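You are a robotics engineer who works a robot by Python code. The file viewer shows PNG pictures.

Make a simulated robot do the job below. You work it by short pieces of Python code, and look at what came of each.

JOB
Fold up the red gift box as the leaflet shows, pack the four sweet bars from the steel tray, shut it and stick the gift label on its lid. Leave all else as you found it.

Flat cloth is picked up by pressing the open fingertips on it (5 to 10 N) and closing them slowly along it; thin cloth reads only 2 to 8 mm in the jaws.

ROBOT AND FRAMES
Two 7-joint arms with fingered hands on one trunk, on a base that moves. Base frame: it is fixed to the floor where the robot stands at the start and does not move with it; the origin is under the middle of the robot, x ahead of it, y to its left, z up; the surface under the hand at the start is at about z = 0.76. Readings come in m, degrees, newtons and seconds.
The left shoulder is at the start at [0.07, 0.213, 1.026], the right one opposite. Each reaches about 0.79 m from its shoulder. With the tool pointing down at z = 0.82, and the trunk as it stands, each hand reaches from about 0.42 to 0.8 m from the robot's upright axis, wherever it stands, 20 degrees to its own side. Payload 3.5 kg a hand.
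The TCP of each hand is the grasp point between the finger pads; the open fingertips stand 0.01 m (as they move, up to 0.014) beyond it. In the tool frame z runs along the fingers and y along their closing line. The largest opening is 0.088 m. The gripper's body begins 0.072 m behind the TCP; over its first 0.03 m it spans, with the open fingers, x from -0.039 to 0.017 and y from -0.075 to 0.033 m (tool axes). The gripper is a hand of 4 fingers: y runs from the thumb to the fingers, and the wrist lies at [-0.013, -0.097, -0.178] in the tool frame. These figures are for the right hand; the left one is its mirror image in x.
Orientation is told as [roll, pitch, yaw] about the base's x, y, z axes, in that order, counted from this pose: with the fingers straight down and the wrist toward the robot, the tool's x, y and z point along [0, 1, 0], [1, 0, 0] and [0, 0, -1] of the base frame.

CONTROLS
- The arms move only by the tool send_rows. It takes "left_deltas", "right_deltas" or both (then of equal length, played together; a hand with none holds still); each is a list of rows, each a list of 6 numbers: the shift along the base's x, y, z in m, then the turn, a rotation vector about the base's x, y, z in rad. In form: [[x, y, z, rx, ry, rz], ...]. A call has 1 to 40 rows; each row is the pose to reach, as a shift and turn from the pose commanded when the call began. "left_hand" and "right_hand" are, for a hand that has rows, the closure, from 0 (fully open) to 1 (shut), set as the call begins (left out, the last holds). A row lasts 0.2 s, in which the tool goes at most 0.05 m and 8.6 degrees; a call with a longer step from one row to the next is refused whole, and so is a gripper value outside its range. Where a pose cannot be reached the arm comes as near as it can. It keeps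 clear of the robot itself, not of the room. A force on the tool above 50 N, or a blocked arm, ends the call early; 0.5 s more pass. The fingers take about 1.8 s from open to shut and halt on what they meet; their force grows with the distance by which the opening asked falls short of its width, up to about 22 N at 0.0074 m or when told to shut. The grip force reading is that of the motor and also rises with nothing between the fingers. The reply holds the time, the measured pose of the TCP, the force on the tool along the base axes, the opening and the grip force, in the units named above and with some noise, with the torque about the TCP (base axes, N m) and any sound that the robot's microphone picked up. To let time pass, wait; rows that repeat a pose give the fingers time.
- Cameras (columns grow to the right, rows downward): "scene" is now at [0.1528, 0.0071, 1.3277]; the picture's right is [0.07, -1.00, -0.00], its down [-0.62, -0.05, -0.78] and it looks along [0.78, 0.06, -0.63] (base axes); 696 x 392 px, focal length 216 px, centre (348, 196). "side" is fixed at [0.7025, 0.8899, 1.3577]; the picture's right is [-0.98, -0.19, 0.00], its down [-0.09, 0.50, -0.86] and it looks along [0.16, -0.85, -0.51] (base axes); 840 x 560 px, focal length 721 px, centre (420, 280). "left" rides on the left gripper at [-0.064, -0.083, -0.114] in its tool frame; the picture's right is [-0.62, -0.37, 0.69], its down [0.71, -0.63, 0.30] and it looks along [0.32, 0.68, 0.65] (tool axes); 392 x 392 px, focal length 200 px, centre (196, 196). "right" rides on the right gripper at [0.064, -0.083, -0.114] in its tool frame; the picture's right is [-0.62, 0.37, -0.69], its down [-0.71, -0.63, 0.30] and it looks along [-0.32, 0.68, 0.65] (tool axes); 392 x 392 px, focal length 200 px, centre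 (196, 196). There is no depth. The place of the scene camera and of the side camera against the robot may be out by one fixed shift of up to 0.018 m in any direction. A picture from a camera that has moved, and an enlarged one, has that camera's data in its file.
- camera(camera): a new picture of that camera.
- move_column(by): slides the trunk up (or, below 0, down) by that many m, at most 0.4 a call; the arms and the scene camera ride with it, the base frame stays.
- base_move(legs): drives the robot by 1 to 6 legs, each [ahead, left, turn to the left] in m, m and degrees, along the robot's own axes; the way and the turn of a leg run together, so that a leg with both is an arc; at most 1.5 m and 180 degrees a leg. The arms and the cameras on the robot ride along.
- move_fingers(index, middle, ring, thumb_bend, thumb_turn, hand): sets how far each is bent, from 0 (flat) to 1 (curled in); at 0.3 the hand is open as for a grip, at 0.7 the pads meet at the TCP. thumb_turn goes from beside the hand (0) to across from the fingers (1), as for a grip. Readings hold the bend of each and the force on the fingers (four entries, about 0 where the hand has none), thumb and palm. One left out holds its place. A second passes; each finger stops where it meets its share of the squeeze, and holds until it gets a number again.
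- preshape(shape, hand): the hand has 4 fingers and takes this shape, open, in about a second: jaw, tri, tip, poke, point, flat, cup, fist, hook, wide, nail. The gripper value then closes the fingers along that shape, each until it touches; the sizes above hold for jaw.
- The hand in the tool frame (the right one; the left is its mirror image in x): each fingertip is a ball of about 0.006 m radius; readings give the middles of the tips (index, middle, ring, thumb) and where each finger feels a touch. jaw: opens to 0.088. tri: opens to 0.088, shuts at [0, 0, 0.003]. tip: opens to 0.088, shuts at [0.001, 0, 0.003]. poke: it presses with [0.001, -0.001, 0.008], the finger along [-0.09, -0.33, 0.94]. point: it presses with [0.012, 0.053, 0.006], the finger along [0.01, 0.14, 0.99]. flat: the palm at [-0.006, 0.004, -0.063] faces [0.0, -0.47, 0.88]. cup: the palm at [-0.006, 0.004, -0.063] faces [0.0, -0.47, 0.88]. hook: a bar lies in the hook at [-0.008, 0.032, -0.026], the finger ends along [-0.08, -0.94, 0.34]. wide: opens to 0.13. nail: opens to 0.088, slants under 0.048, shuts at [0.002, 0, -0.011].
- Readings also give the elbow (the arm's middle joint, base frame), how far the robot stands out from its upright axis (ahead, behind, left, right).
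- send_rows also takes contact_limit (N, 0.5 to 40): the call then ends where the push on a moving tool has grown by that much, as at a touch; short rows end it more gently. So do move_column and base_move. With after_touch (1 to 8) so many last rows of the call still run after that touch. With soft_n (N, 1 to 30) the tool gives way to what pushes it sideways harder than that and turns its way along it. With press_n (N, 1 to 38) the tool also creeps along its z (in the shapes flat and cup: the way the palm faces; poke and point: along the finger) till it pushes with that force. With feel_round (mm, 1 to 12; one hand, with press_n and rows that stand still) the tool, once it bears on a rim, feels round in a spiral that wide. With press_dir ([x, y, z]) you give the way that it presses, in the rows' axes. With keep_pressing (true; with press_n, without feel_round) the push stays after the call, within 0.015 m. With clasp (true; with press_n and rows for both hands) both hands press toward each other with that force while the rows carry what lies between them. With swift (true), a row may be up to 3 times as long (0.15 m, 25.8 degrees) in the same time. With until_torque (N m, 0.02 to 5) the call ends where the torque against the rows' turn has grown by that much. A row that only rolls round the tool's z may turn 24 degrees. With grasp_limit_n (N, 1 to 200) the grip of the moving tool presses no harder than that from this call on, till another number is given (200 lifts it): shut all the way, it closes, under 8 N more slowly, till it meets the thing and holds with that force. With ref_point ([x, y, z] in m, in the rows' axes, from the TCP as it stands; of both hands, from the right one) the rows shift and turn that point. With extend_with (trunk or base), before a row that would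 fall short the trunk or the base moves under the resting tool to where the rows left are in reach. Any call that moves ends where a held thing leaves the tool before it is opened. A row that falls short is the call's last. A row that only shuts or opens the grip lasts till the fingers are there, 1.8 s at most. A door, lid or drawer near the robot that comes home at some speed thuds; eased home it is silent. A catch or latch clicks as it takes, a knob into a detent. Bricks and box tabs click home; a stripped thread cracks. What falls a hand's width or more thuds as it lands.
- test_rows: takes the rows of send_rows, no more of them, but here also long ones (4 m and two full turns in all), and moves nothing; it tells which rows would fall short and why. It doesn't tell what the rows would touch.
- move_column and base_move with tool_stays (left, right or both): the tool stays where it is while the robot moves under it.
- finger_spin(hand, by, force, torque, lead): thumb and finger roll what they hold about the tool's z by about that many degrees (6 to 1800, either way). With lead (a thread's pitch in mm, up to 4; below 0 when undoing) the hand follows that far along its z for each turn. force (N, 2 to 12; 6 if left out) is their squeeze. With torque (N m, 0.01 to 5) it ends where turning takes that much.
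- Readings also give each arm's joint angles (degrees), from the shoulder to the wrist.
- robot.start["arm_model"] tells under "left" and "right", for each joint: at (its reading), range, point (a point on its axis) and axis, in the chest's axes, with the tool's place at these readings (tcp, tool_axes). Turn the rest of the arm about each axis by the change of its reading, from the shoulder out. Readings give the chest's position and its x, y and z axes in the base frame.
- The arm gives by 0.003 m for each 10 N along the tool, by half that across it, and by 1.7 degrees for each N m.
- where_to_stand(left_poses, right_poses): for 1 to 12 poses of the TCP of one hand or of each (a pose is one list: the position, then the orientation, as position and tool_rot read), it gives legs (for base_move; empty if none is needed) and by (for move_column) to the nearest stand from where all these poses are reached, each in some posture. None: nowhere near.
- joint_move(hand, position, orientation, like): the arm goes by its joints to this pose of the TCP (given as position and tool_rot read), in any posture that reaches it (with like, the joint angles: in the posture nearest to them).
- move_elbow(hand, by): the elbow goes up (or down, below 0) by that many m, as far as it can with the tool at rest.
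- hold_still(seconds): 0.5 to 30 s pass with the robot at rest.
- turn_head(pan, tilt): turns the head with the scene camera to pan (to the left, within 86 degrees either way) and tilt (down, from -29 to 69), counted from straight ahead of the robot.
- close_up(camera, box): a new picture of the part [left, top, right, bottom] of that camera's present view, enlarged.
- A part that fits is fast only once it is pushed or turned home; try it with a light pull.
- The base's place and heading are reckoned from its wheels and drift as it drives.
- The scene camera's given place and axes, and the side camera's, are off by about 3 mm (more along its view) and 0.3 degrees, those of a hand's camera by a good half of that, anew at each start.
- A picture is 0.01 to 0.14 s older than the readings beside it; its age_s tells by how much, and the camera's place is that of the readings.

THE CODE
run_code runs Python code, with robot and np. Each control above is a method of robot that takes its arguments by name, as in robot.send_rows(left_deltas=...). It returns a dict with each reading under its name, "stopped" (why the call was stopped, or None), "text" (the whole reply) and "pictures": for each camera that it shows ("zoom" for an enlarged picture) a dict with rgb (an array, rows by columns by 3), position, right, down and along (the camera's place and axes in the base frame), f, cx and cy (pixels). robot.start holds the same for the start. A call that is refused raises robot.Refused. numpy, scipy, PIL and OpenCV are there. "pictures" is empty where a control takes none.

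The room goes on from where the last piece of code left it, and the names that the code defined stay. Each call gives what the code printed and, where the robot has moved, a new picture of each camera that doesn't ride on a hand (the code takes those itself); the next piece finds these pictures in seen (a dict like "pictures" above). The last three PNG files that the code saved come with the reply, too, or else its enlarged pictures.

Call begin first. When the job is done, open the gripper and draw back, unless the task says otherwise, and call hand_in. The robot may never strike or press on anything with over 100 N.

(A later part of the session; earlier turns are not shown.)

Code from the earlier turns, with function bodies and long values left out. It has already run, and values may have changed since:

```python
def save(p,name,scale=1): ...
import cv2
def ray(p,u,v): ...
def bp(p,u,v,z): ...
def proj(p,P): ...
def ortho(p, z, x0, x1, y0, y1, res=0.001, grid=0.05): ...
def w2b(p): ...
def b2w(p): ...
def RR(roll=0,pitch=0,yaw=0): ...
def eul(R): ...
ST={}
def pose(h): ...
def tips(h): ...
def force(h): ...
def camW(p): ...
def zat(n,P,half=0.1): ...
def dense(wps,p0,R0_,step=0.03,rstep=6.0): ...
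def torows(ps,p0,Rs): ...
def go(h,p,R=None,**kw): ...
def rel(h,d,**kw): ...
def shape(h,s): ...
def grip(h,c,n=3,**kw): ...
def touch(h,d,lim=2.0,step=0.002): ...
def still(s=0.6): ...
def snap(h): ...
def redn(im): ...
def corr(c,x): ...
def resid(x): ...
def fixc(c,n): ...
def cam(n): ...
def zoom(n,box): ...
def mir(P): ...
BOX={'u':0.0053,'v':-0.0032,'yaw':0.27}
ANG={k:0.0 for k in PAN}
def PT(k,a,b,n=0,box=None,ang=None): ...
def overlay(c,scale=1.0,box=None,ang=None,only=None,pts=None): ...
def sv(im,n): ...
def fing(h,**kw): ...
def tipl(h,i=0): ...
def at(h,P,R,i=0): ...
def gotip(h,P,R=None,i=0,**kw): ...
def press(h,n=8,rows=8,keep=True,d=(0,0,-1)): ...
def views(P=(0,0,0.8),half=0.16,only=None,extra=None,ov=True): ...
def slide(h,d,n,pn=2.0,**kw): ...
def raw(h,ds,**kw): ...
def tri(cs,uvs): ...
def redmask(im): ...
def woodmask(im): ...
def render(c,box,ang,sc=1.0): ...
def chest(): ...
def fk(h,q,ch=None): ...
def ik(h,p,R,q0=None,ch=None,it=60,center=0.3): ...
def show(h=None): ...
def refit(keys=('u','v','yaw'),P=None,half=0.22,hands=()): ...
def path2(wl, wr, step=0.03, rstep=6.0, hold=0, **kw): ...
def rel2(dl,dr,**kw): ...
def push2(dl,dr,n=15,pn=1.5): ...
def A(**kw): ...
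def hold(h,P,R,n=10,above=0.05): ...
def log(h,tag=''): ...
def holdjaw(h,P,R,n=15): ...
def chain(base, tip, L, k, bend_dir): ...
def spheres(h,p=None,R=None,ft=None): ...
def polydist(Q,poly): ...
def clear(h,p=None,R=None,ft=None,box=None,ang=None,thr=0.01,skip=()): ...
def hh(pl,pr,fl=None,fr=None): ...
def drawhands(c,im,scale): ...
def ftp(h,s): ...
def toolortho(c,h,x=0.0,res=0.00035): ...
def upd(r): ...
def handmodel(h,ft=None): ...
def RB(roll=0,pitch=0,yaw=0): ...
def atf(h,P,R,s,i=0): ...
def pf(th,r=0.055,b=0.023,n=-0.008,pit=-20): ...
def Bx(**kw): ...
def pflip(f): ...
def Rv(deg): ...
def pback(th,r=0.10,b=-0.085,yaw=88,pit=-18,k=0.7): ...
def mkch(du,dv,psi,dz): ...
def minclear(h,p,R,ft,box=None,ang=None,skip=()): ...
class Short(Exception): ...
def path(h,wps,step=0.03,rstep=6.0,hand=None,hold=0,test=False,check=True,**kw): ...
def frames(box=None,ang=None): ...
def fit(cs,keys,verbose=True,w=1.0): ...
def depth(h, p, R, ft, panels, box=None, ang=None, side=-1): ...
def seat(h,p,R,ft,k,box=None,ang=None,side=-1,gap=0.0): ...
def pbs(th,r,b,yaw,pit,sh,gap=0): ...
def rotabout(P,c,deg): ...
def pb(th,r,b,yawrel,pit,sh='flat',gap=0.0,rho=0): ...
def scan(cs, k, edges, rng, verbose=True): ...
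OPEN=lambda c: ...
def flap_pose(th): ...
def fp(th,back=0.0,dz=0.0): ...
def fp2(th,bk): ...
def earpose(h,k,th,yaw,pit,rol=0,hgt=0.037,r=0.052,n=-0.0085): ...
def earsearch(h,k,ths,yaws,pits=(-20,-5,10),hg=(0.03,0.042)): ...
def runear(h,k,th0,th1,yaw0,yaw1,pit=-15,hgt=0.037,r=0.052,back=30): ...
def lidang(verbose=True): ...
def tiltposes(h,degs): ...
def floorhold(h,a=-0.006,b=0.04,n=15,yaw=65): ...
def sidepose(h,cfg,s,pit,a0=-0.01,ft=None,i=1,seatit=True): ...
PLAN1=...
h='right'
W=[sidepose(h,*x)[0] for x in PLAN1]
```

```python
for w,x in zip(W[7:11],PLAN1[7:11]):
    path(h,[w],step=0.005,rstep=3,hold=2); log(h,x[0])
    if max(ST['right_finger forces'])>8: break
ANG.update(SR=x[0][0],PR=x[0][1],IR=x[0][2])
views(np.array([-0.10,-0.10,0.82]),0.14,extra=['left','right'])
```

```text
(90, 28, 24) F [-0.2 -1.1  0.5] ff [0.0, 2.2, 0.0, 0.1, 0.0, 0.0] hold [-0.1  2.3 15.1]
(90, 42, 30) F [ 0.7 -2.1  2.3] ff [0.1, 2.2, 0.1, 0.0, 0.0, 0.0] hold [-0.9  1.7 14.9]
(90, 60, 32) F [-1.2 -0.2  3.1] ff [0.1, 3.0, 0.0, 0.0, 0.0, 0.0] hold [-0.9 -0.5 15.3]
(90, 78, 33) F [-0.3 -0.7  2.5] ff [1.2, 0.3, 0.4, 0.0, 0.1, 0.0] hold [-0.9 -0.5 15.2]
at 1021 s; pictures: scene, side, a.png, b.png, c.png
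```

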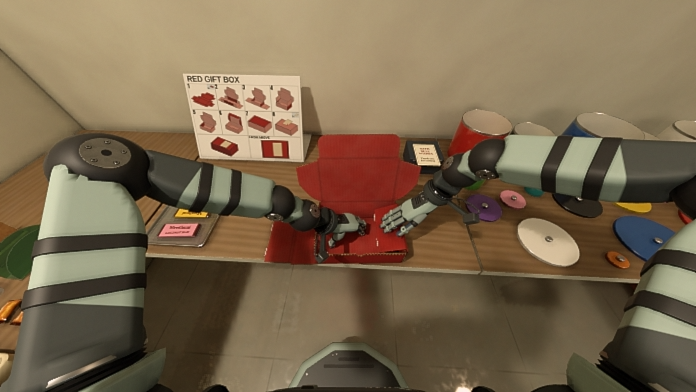

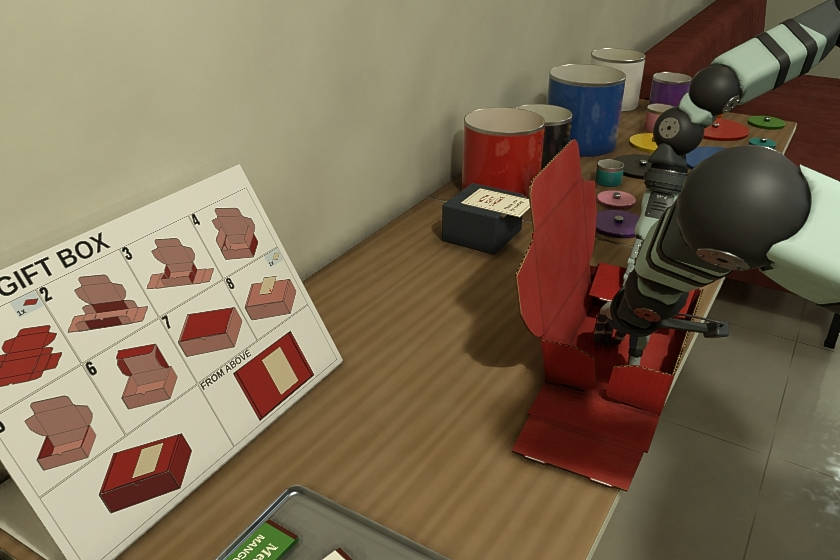

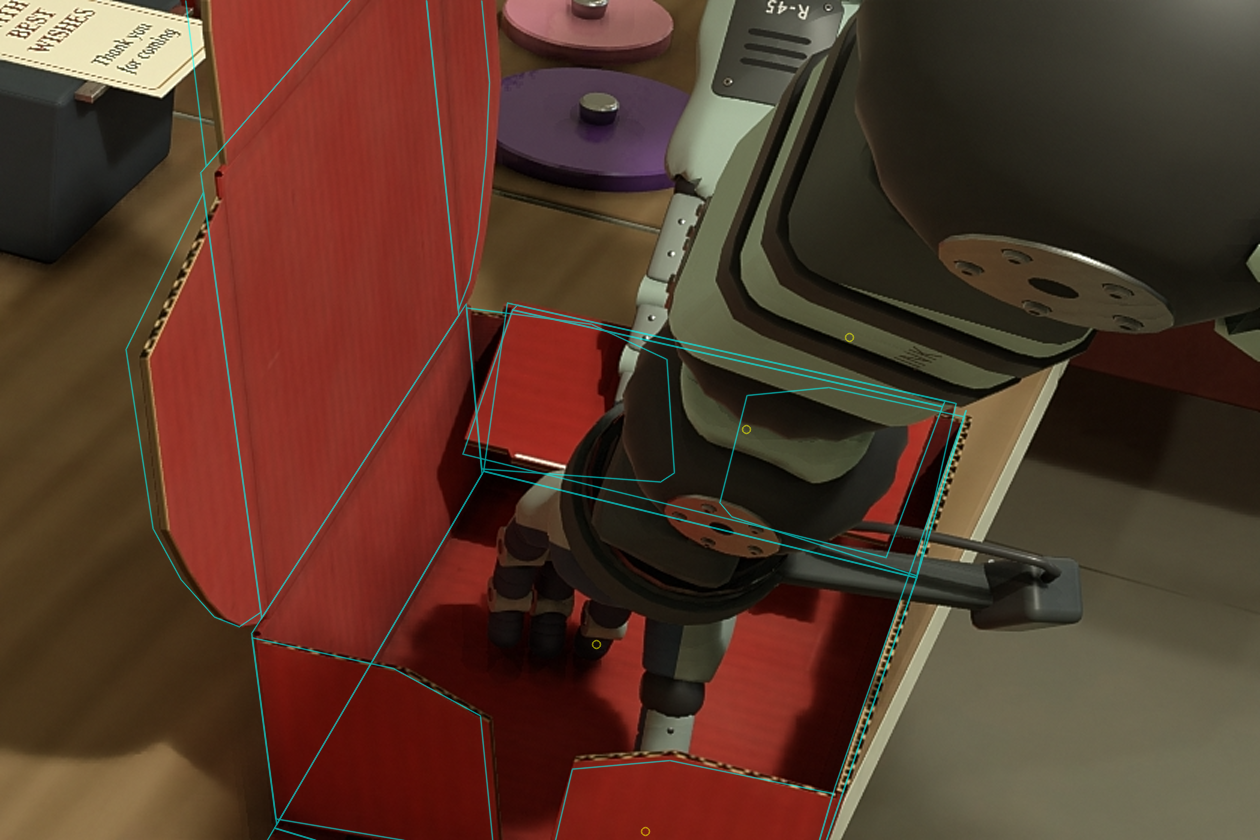

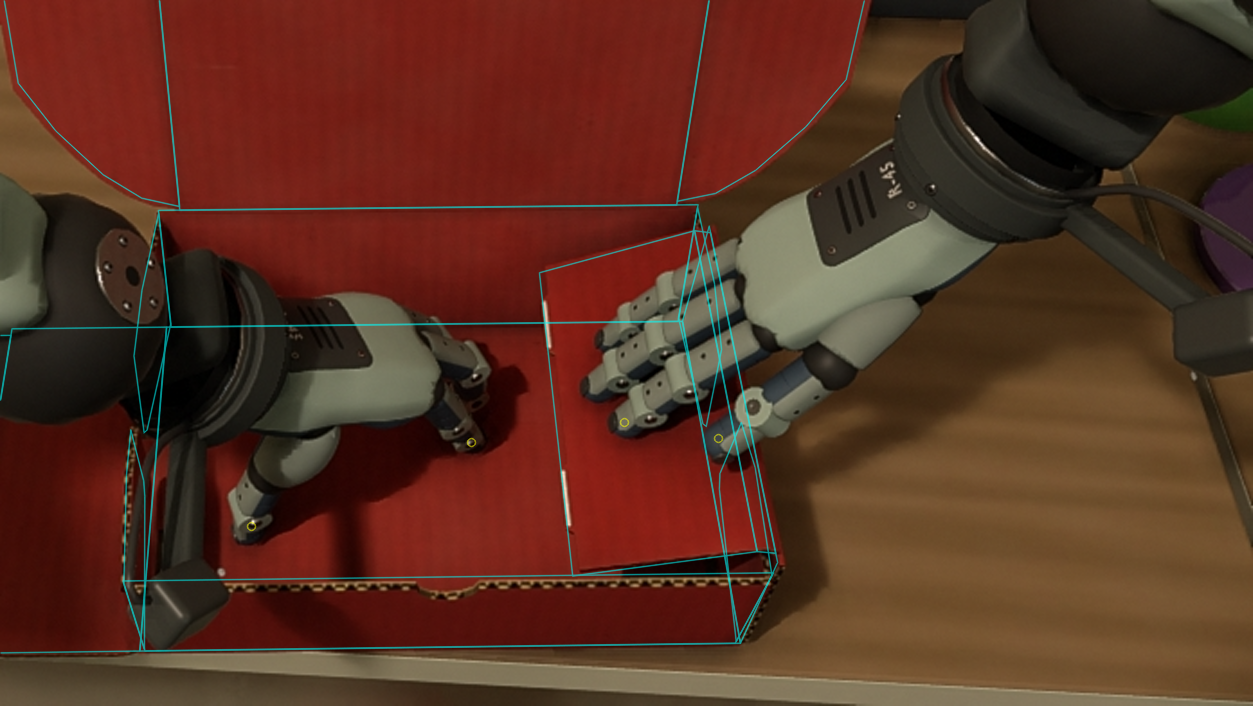

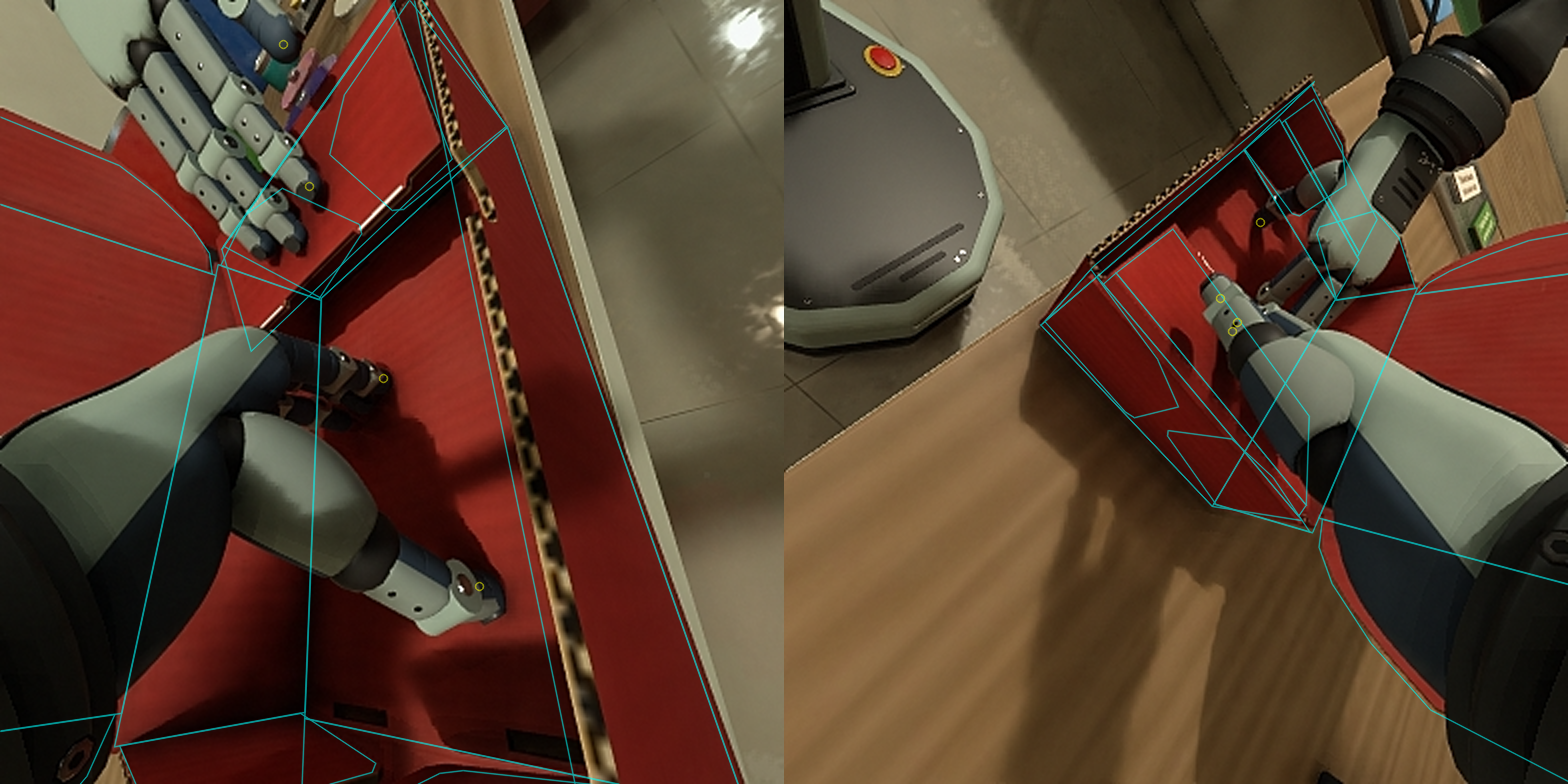

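```python
path(h,W[7:10][::-1],step=0.007,rstep=3)
path(h,[(W[5][0]+[0,0,0.004],W[5][1]),(W[4][0]+[0,-0.03,0.025],W[4][1])],step=0.008,rstep=3)
rel(h,[0,-0.02,0.04])
ANG.update(SR=58,PR=40,IR=3,B=80.5)
shape('right','jaw'); grip('right',0.0); still(1.0)
cs=[zat('scene',PT('SR',0,-0.18),0.13),cam('right'),zat('side',PT('SR',0,-0.18),0.15)]
fit(cs,['SR','PR','IR','B'])
sv(overlay(cs[0],1.8),'a.png'); sv(np.hstack([overlay(cs[1],2),overlay(cs[2],1.4)]),'b.png')
```

```text
fit {'SR': 66.4, 'PR': 65.5, 'IR': 14.9, 'B': 80.4} 10890
at 1036 s; pictures: scene, side, a.png, b.png
```

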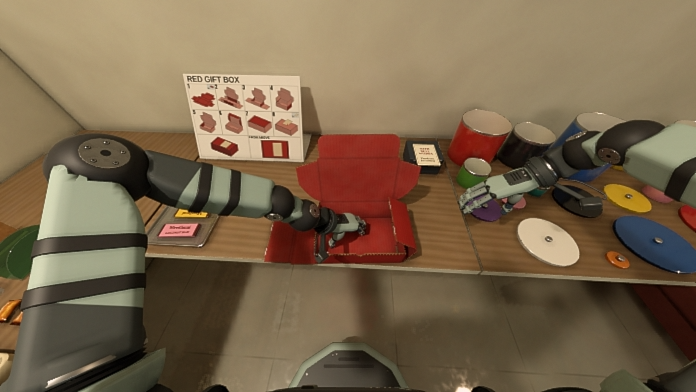

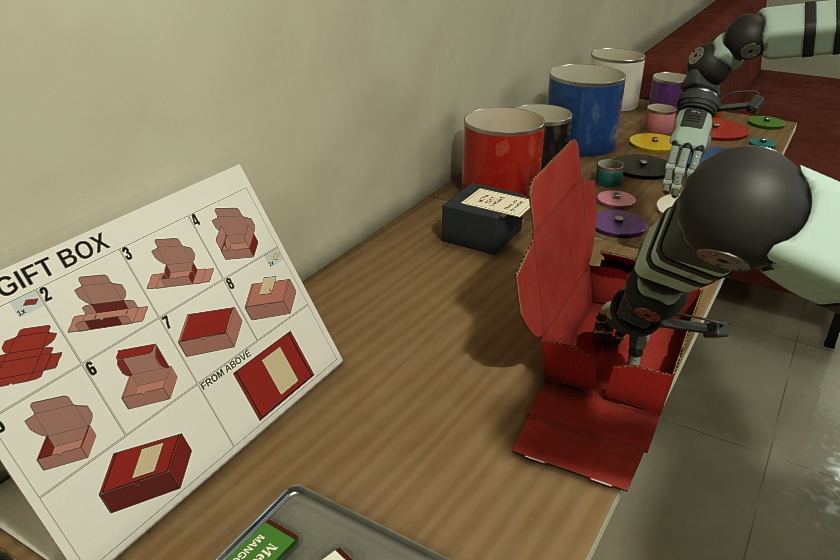

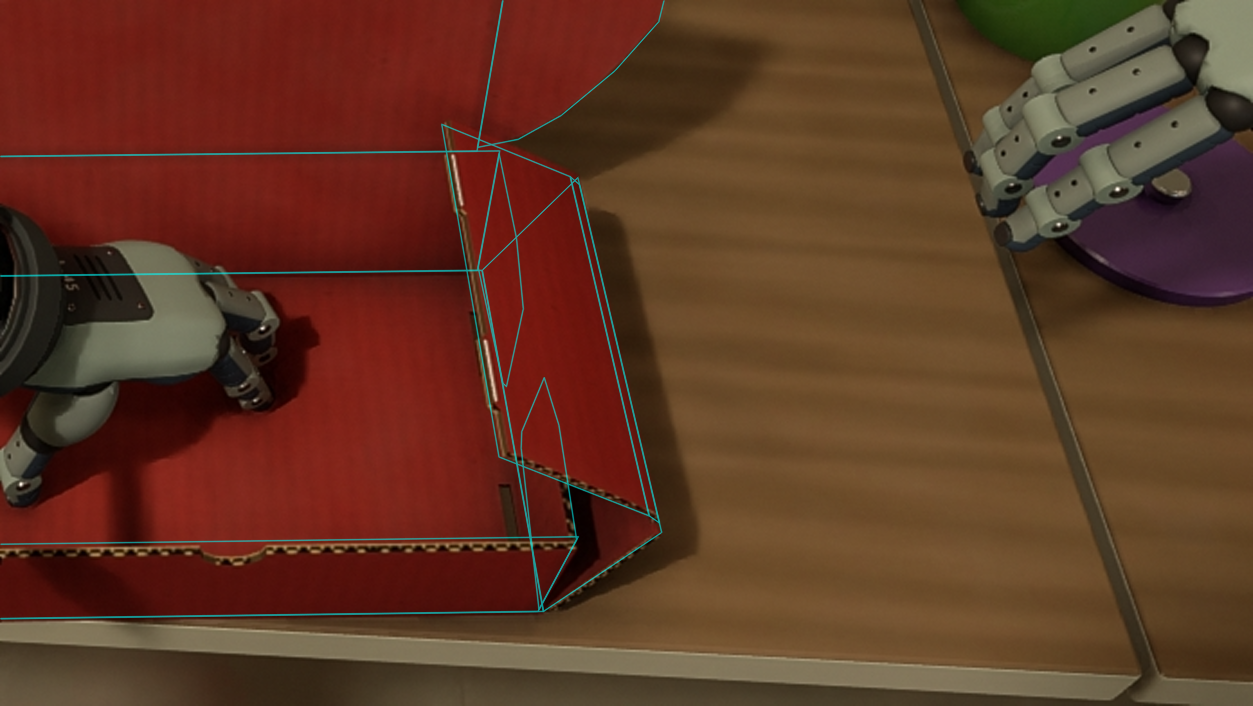

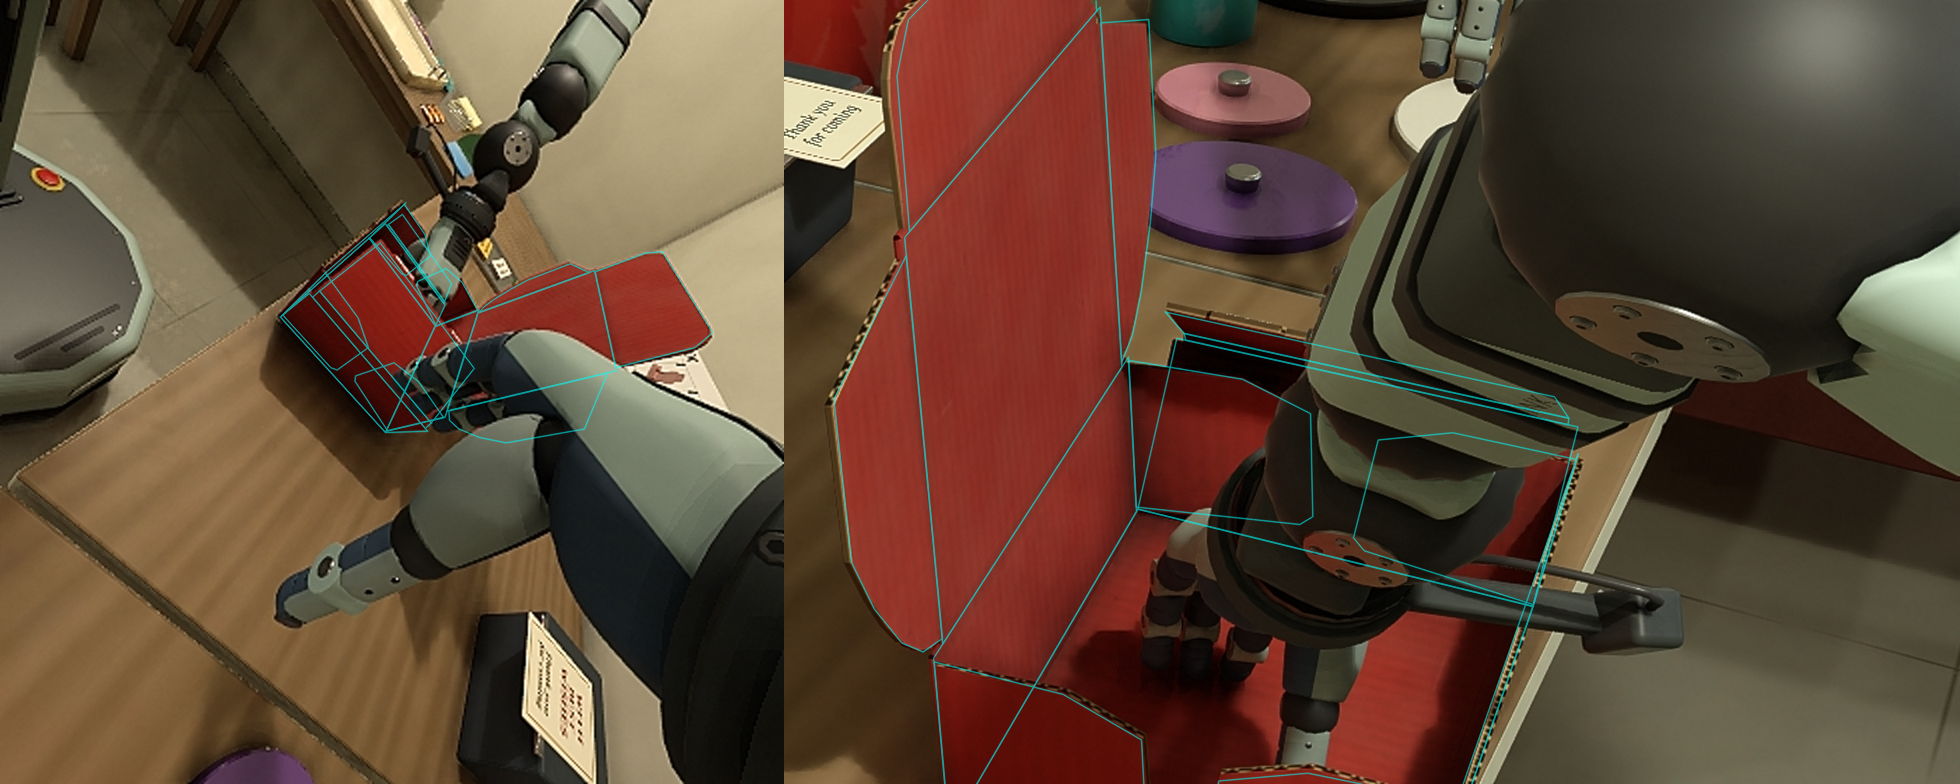

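```python
def jawft(h,c):
    return ftp(h,'jaw')*(1-c)+ftp(h,'shut')*c
def jawpose(h,cfg,s,t,gap=0.0005,a0=-0.005):
    S='R' if h=='right' else 'L'; sg=-1 if S=='R' else 1
    a=A(**{'S'+S:cfg[0],'P'+S:cfg[1],'I'+S:cfg[2]})
    Pf=PT('I'+S,a0,sg*(0.1915+s),-0.008,None,a); Pt=PT('S'+S,a0,sg*(0.1155+t),-0.0086-gap,None,a)
    d=Pf-Pt; L=np.linalg.norm(d); pit=-np.degrees(np.arcsin(d[2]/L)); c=float(np.clip((0.1-L)/0.086,0,1))
    R=RB(0,pit,-90*sg); p=(Pf+Pt)/2-R@np.array([0,0,0.0025])
    return (p,R),c,a,pit
PLAN2=[((66,65,15),0.047,0.042),((78,67,18),0.047,0.042),((89,70,25),0.047,0.042),((90,80,30),0.047,0.040),((90,88,36),0.047,0.038),((90,90,48),0.046,0.035),((90,90,60),0.044,0.032),((90,90,70),0.043,0.030),((90,90,80),0.042,0.028),((90,90,90),0.042,0.027)]
for cfg,s,t in PLAN2:
    pl,c,a,pit=jawpose('right',cfg,s,t); ft=jawft('right',c); q,e,er,m=ik('right',*pl)
    print(cfg,pl[0].round(3),'c',round(c,2),'pit',round(pit),round(e,4),round(m),clear('right',*pl,ft,None,a,thr=0.004,skip=('m3','t3','i3','r3')),clear('right',*pl,ft,None,a,thr=0.001),hh(pose('left'),pl,None,ft))
```

```text
(66, 65, 15) [-0.125 -0.15   0.832] c 0.28 pit -61 0.0 39 {} {'IR': ('m3', 0)} ('m1', 'm3', 92)
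(78, 67, 18) [-0.125 -0.134  0.831] c 0.3 pit -46 0.0 51 {} {'IR': ('m3', 0)} ('m1', 'm3', 69)
(89, 70, 25) [-0.125 -0.12   0.824] c 0.33 pit -29 0.0 43 {} {'IR': ('m3', 0)} ('m1', 'r3', 44)
(90, 80, 30) [-0.125 -0.119  0.816] c 0.39 pit -19 0.0 40 {} {'eFR': ('t3', 0), 'IR': ('m3', 0)} ('m1', 'r3', 36)
(90, 88, 36) [-0.125 -0.12   0.809] c 0.46 pit -11 0.0 39 {} {'eFR': ('t3', 0), 'IR': ('i3', 0)} ('m1', 'r2', 31)
(90, 90, 48) [-0.125 -0.124  0.803] c 0.55 pit -6 0.0 39 {} {'eFR': ('t3', 0), 'IR': ('i3', 0)} ('m1', 'r2', 32)
(90, 90, 60) [-0.125 -0.127  0.799] c 0.64 pit -4 0.0 39 {} {'eFR': ('t3', 0), 'IR': ('i3', 0)} ('m1', 'm2', 35)
(90, 90, 70) [-0.125 -0.131  0.796] c 0.72 pit -2 0.0 39 {} {'eFR': ('t3', 0), 'IR': ('i3', 0)} ('m1', 'm1', 38)
(90, 90, 80) [-0.125 -0.134  0.794] c 0.8 pit -2 0.0 39 {} {'eFR': ('t3', 0), 'IR': ('i3', 0)} ('m1', 'm1', 41)
(90, 90, 90) [-0.125 -0.138  0.792] c 0.88 pit 0 0.0 39 {} {'eFR': ('t3', 0), 'IR': ('i3', 0)} ('m1', 'm1', 46)
at 1036 s; pictures: none, as the robot has not moved
```

```python
h='right'
(pl2,c2,a2,pit2)=jawpose(h,*PLAN2[2]); R2=pl2[1]; ft=jawft(h,c2)
def fpose(h,cfg,s,R,ft,n=-0.008):
    S='R' if h=='right' else 'L'; sg=-1 if S=='R' else 1
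    a=A(**{'S'+S:cfg[0],'P'+S:cfg[1],'I'+S:cfg[2]})
    Pf=PT('I'+S,-0.005,sg*(0.1915+s),n,None,a); f=ft[1].copy(); f[0]=0
    return (Pf-R@f,R),a
pA,aA=fpose(h,(66,65,15),0.047,R2,ft,-0.025); pB,aB=fpose(h,(66,65,15),0.047,R2,ft); pC,aC=fpose(h,(78,67,18),0.047,R2,ft)
print(clear(h,*pA,ft,None,aA,thr=0.02),clear(h,*pB,ft,None,aB,thr=0.02),clear(h,*pC,ft,None,aC,thr=0.02))
path(h,[(pA[0]+[0,-0.03,0.03],R2),pA],step=0.015,hand=c2)
path(h,[pB,pC,pl2],step=0.005,hold=2); log(h,'2')
for cfg,s,t in PLAN2[3:7]:
    pl,c,a,pit=jawpose(h,cfg,s,t)
    path(h,[pl],step=0.004,rstep=3,hand=c,hold=2); log(h,cfg)
    if max(ST[h+'_finger forces'])>10: break
ANG.update(SR=cfg[0],PR=cfg[1],IR=cfg[2]); print(np.array(ST[h+'_fingertips']))
views(np.array([-0.10,-0.10,0.81]),0.13,extra=['left','right'])
```

```text
{'IR': ('m3', 17)} {'SR': ('t3', 17), 'PR': ('t3', 16), 'IR': ('m3', 0)} {'SR': ('t3', 8), 'PR': ('t3', 9), 'IR': ('m3', 0)}
2 F [-0.5 -0.2  1.2] ff [0.3, 0.3, 0.0, 0.0, 0.2, 0.1] hold [-0.4  2.2 15.5]
(90, 80, 30) F [-0.9 -1.2  2.2] ff [0.3, 0.1, 1.2, 0.0, 1.7, 0.1] hold [-1.2  2.9 15.9]
(90, 88, 36) F [ 0.6 -0.9  4.5] ff [1.0, 0.8, 2.1, 0.0, 0.7, 0.1] hold [ 0.3  2.1 16.1]
(90, 90, 48) F [-0.8  0.9 12.9] ff [4.2, 4.7, 3.0, 0.1, 2.5, 0.0] hold [ 1.1  1.5 15.8]
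(90, 90, 60) F [ 0.8  5.3 22.3] ff [8.0, 10.3, 3.3, 0.0, 2.3, 0.0] hold [ 0.9 -0.  17.1]
[[ 0.0053  0.0274  0.0036]
 [-0.0099  0.0281  0.0014]
 [-0.0235  0.026  -0.0002]
 [ 0.0009 -0.0252  0.0019]]
at 1057 s; pictures: scene, side, a.png, b.png, c.png
```

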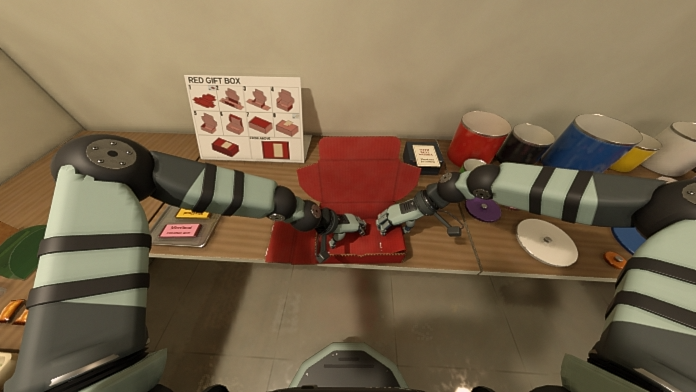

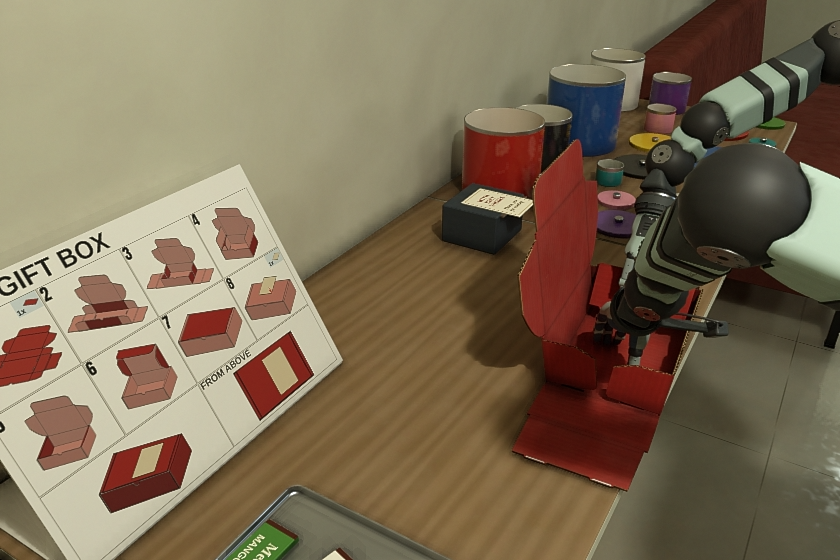

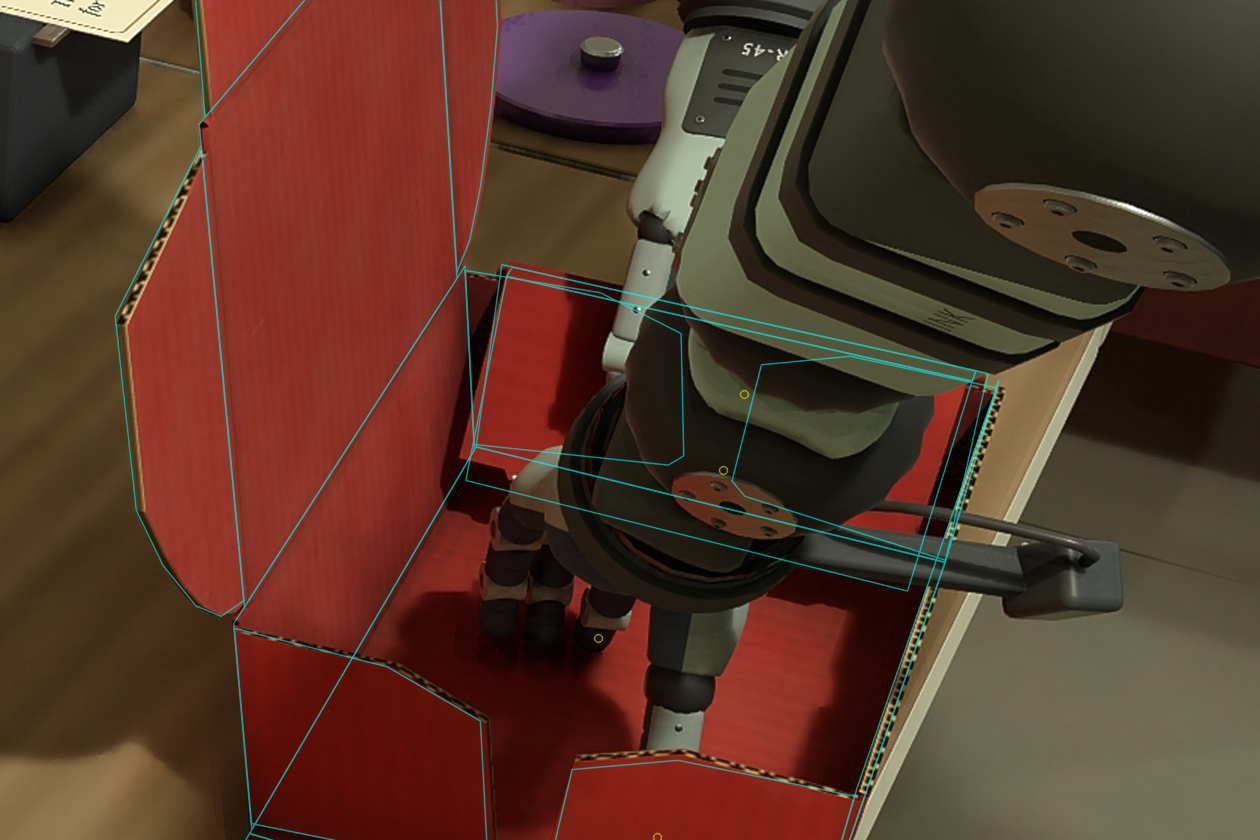

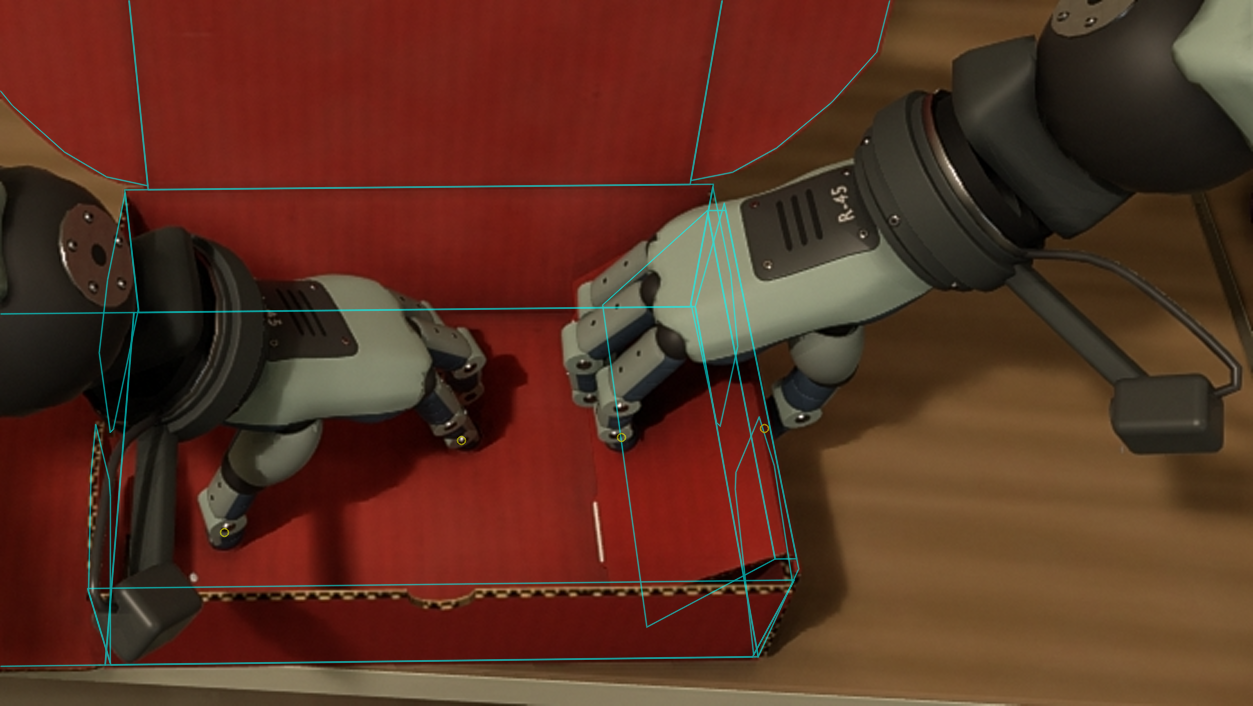

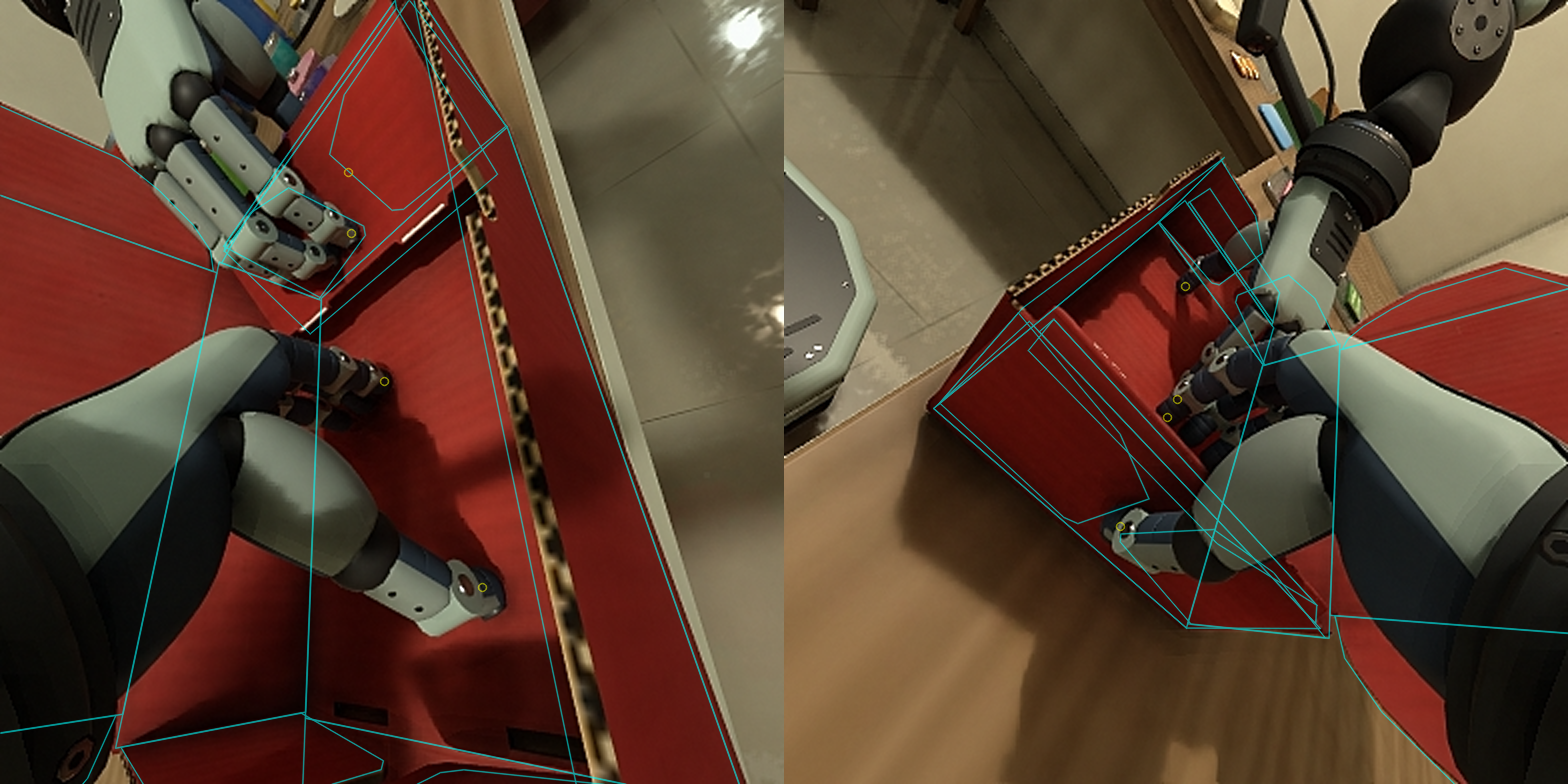

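```python
z1=zat('scene',PT('PR',-0.07,-0.188),0.035); z2=zat('side',PT('PR',0.07,-0.188),0.035); z3=zat('right',PT('PR',-0.068,-0.188),0.03); z4=zat('scene',PT('PR',0.07,-0.188),0.035)
pl,c,a,pit=jawpose(h,*PLAN2[4]); path(h,[pl],step=0.004,hand=c,hold=2); log(h,'eased')
sv(np.vstack([cv2.resize(z1['rgb'],(1044,588),interpolation=cv2.INTER_CUBIC),cv2.resize(z4['rgb'],(1044,588),interpolation=cv2.INTER_CUBIC)]),'a.png'); sv(z2['rgb'],'b.png'); sv(cv2.resize(z3['rgb'],None,fx=2,fy=2,interpolation=cv2.INTER_CUBIC),'c.png')
```

```text
eased F [3.3 2.9 6.9] ff [3.1, 1.8, 2.4, 0.0, 0.0, 0.1] hold [-1.4  2.9 15.5]
at 1064 s; pictures: scene, side, a.png, b.png, c.png
```

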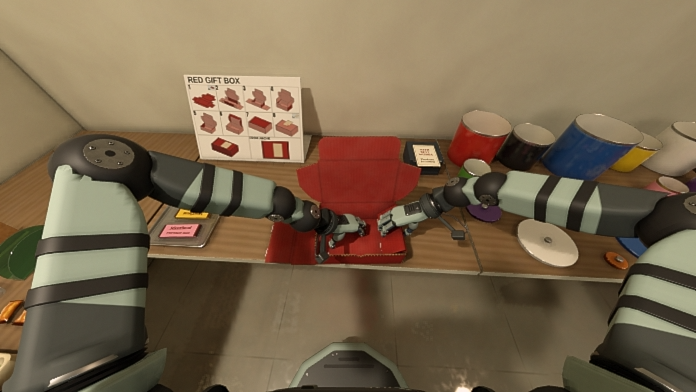

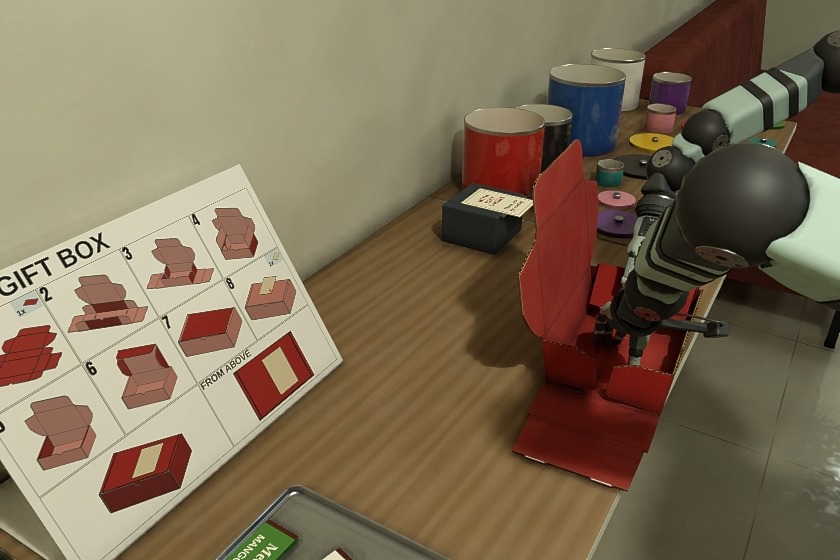

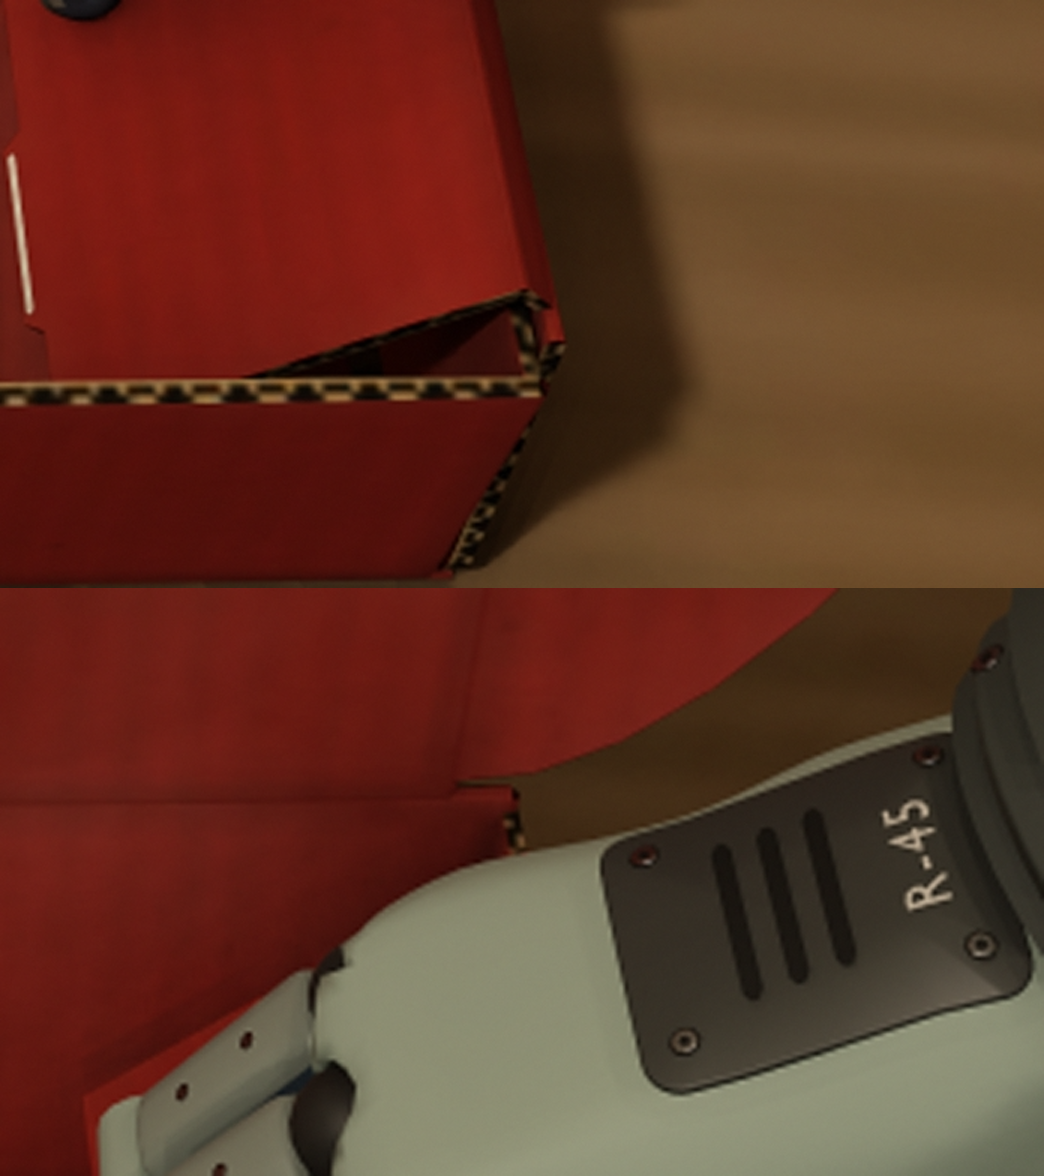

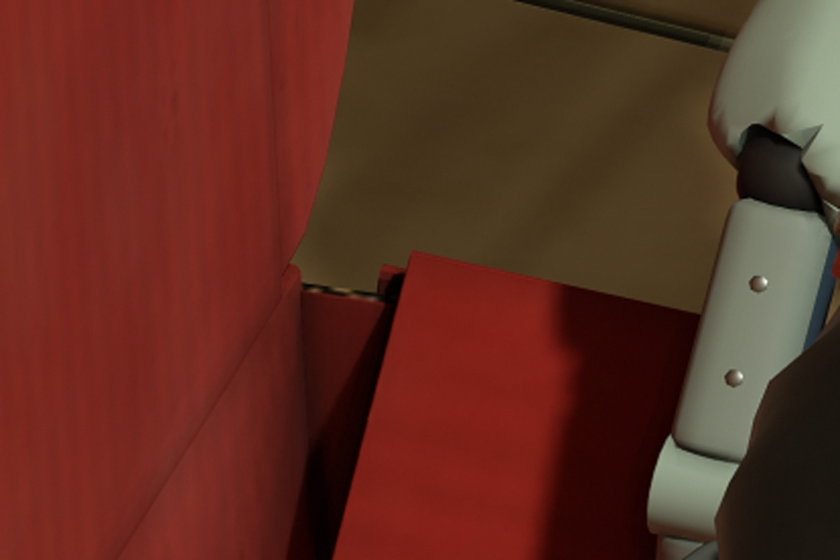

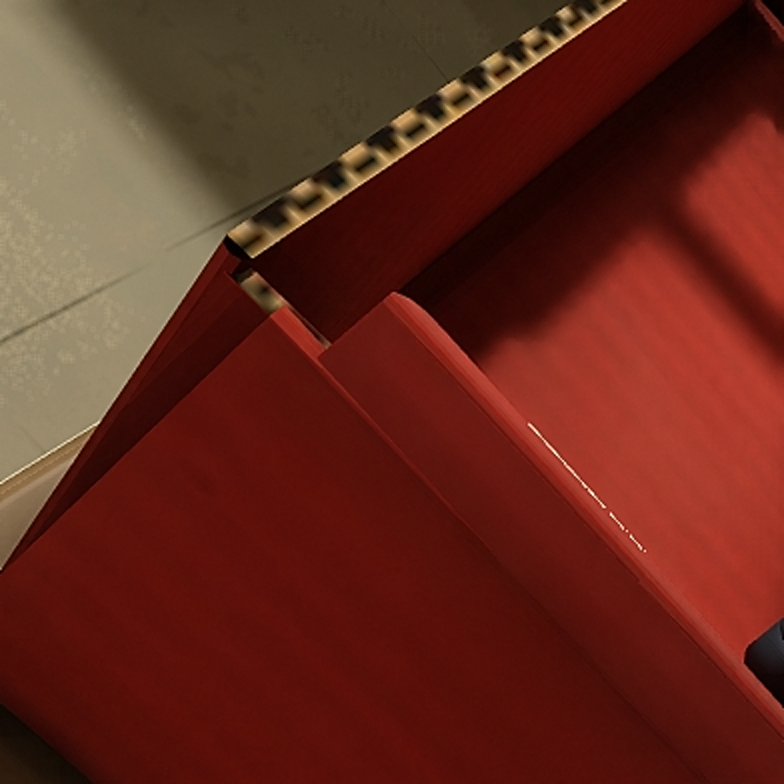

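```python
show('right'); print(np.array(ST['right_fingertips']))
zz=[zat('scene',PT('PR',-0.07,-0.188),0.035)]
zl=[cam('left')]
for k in (3,2):
    pl,c,a,pit=jawpose(h,*PLAN2[k]); path(h,[pl],step=0.004,hand=c,hold=2); log(h,k)
    zz.append(zat('scene',PT('PR',-0.07,-0.188),0.035)); zl.append(cam('left'))
# thumb stays on the wall, fingers open upward
sv(np.vstack([np.hstack([z1['rgb'],zz[0]['rgb']]),np.hstack([zz[1]['rgb'],zz[2]['rgb']])]),'a.png')
sv(np.hstack([cv2.resize(z['rgb'],None,fx=1.6,fy=1.6,interpolation=cv2.INTER_CUBIC) for z in zl]),'b.png')
z5=zat('left',PT('PR',0.0,-0.188)+[0,0.01,-0.02],0.07); sv(cv2.resize(np.clip(255*(z5['rgb']/255.)**0.55,0,255).astype(np.uint8),None,fx=2.2,fy=2.2,interpolation=cv2.INTER_CUBIC),'c.png')
```

```text
right p [-0.1264 -0.1259  0.8011] rpy [  0.6 -10.   91.2] F [3.3 2.9 6.9] ff [3.1, 1.8, 2.4, 0.0, 0.0, 0.1] w 0.0468 jaw
   left_touch: [-, [0.0059, 0.0516, 0.0085], -, [-0.0043, -0.0535, 0.0061]]
   right_touch: [[0.005, 0.0283, 0.0044], [-0.0097, 0.0288, 0.0059], [-0.023, 0.0261, 0.0016], -]
   q [116.4, 20.8, 43.7, 114.2, 13.3, 8.3, -67.4] [113.9, 47.7, 46.9, 104.4, 18.5, -34.4, -110.6]
[[ 0.0051  0.0311  0.0023]
 [-0.0097  0.0317  0.0013]
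 [-0.0228  0.0304 -0.0006]
 [-0.0002 -0.0268  0.0021]]
3 F [-0.4 -2.   0.2] ff [0.0, 0.3, 0.1, 0.1, 0.9, 0.0] hold [-0.2  1.2 15.6]
2 F [-0.3 -1.4 -0.4] ff [0.1, 0.0, 0.0, 0.1, 1.2, 0.0] hold [-0.5  1.6 15.6]
at 1076 s; pictures: scene, side, a.png, b.png, c.png
```

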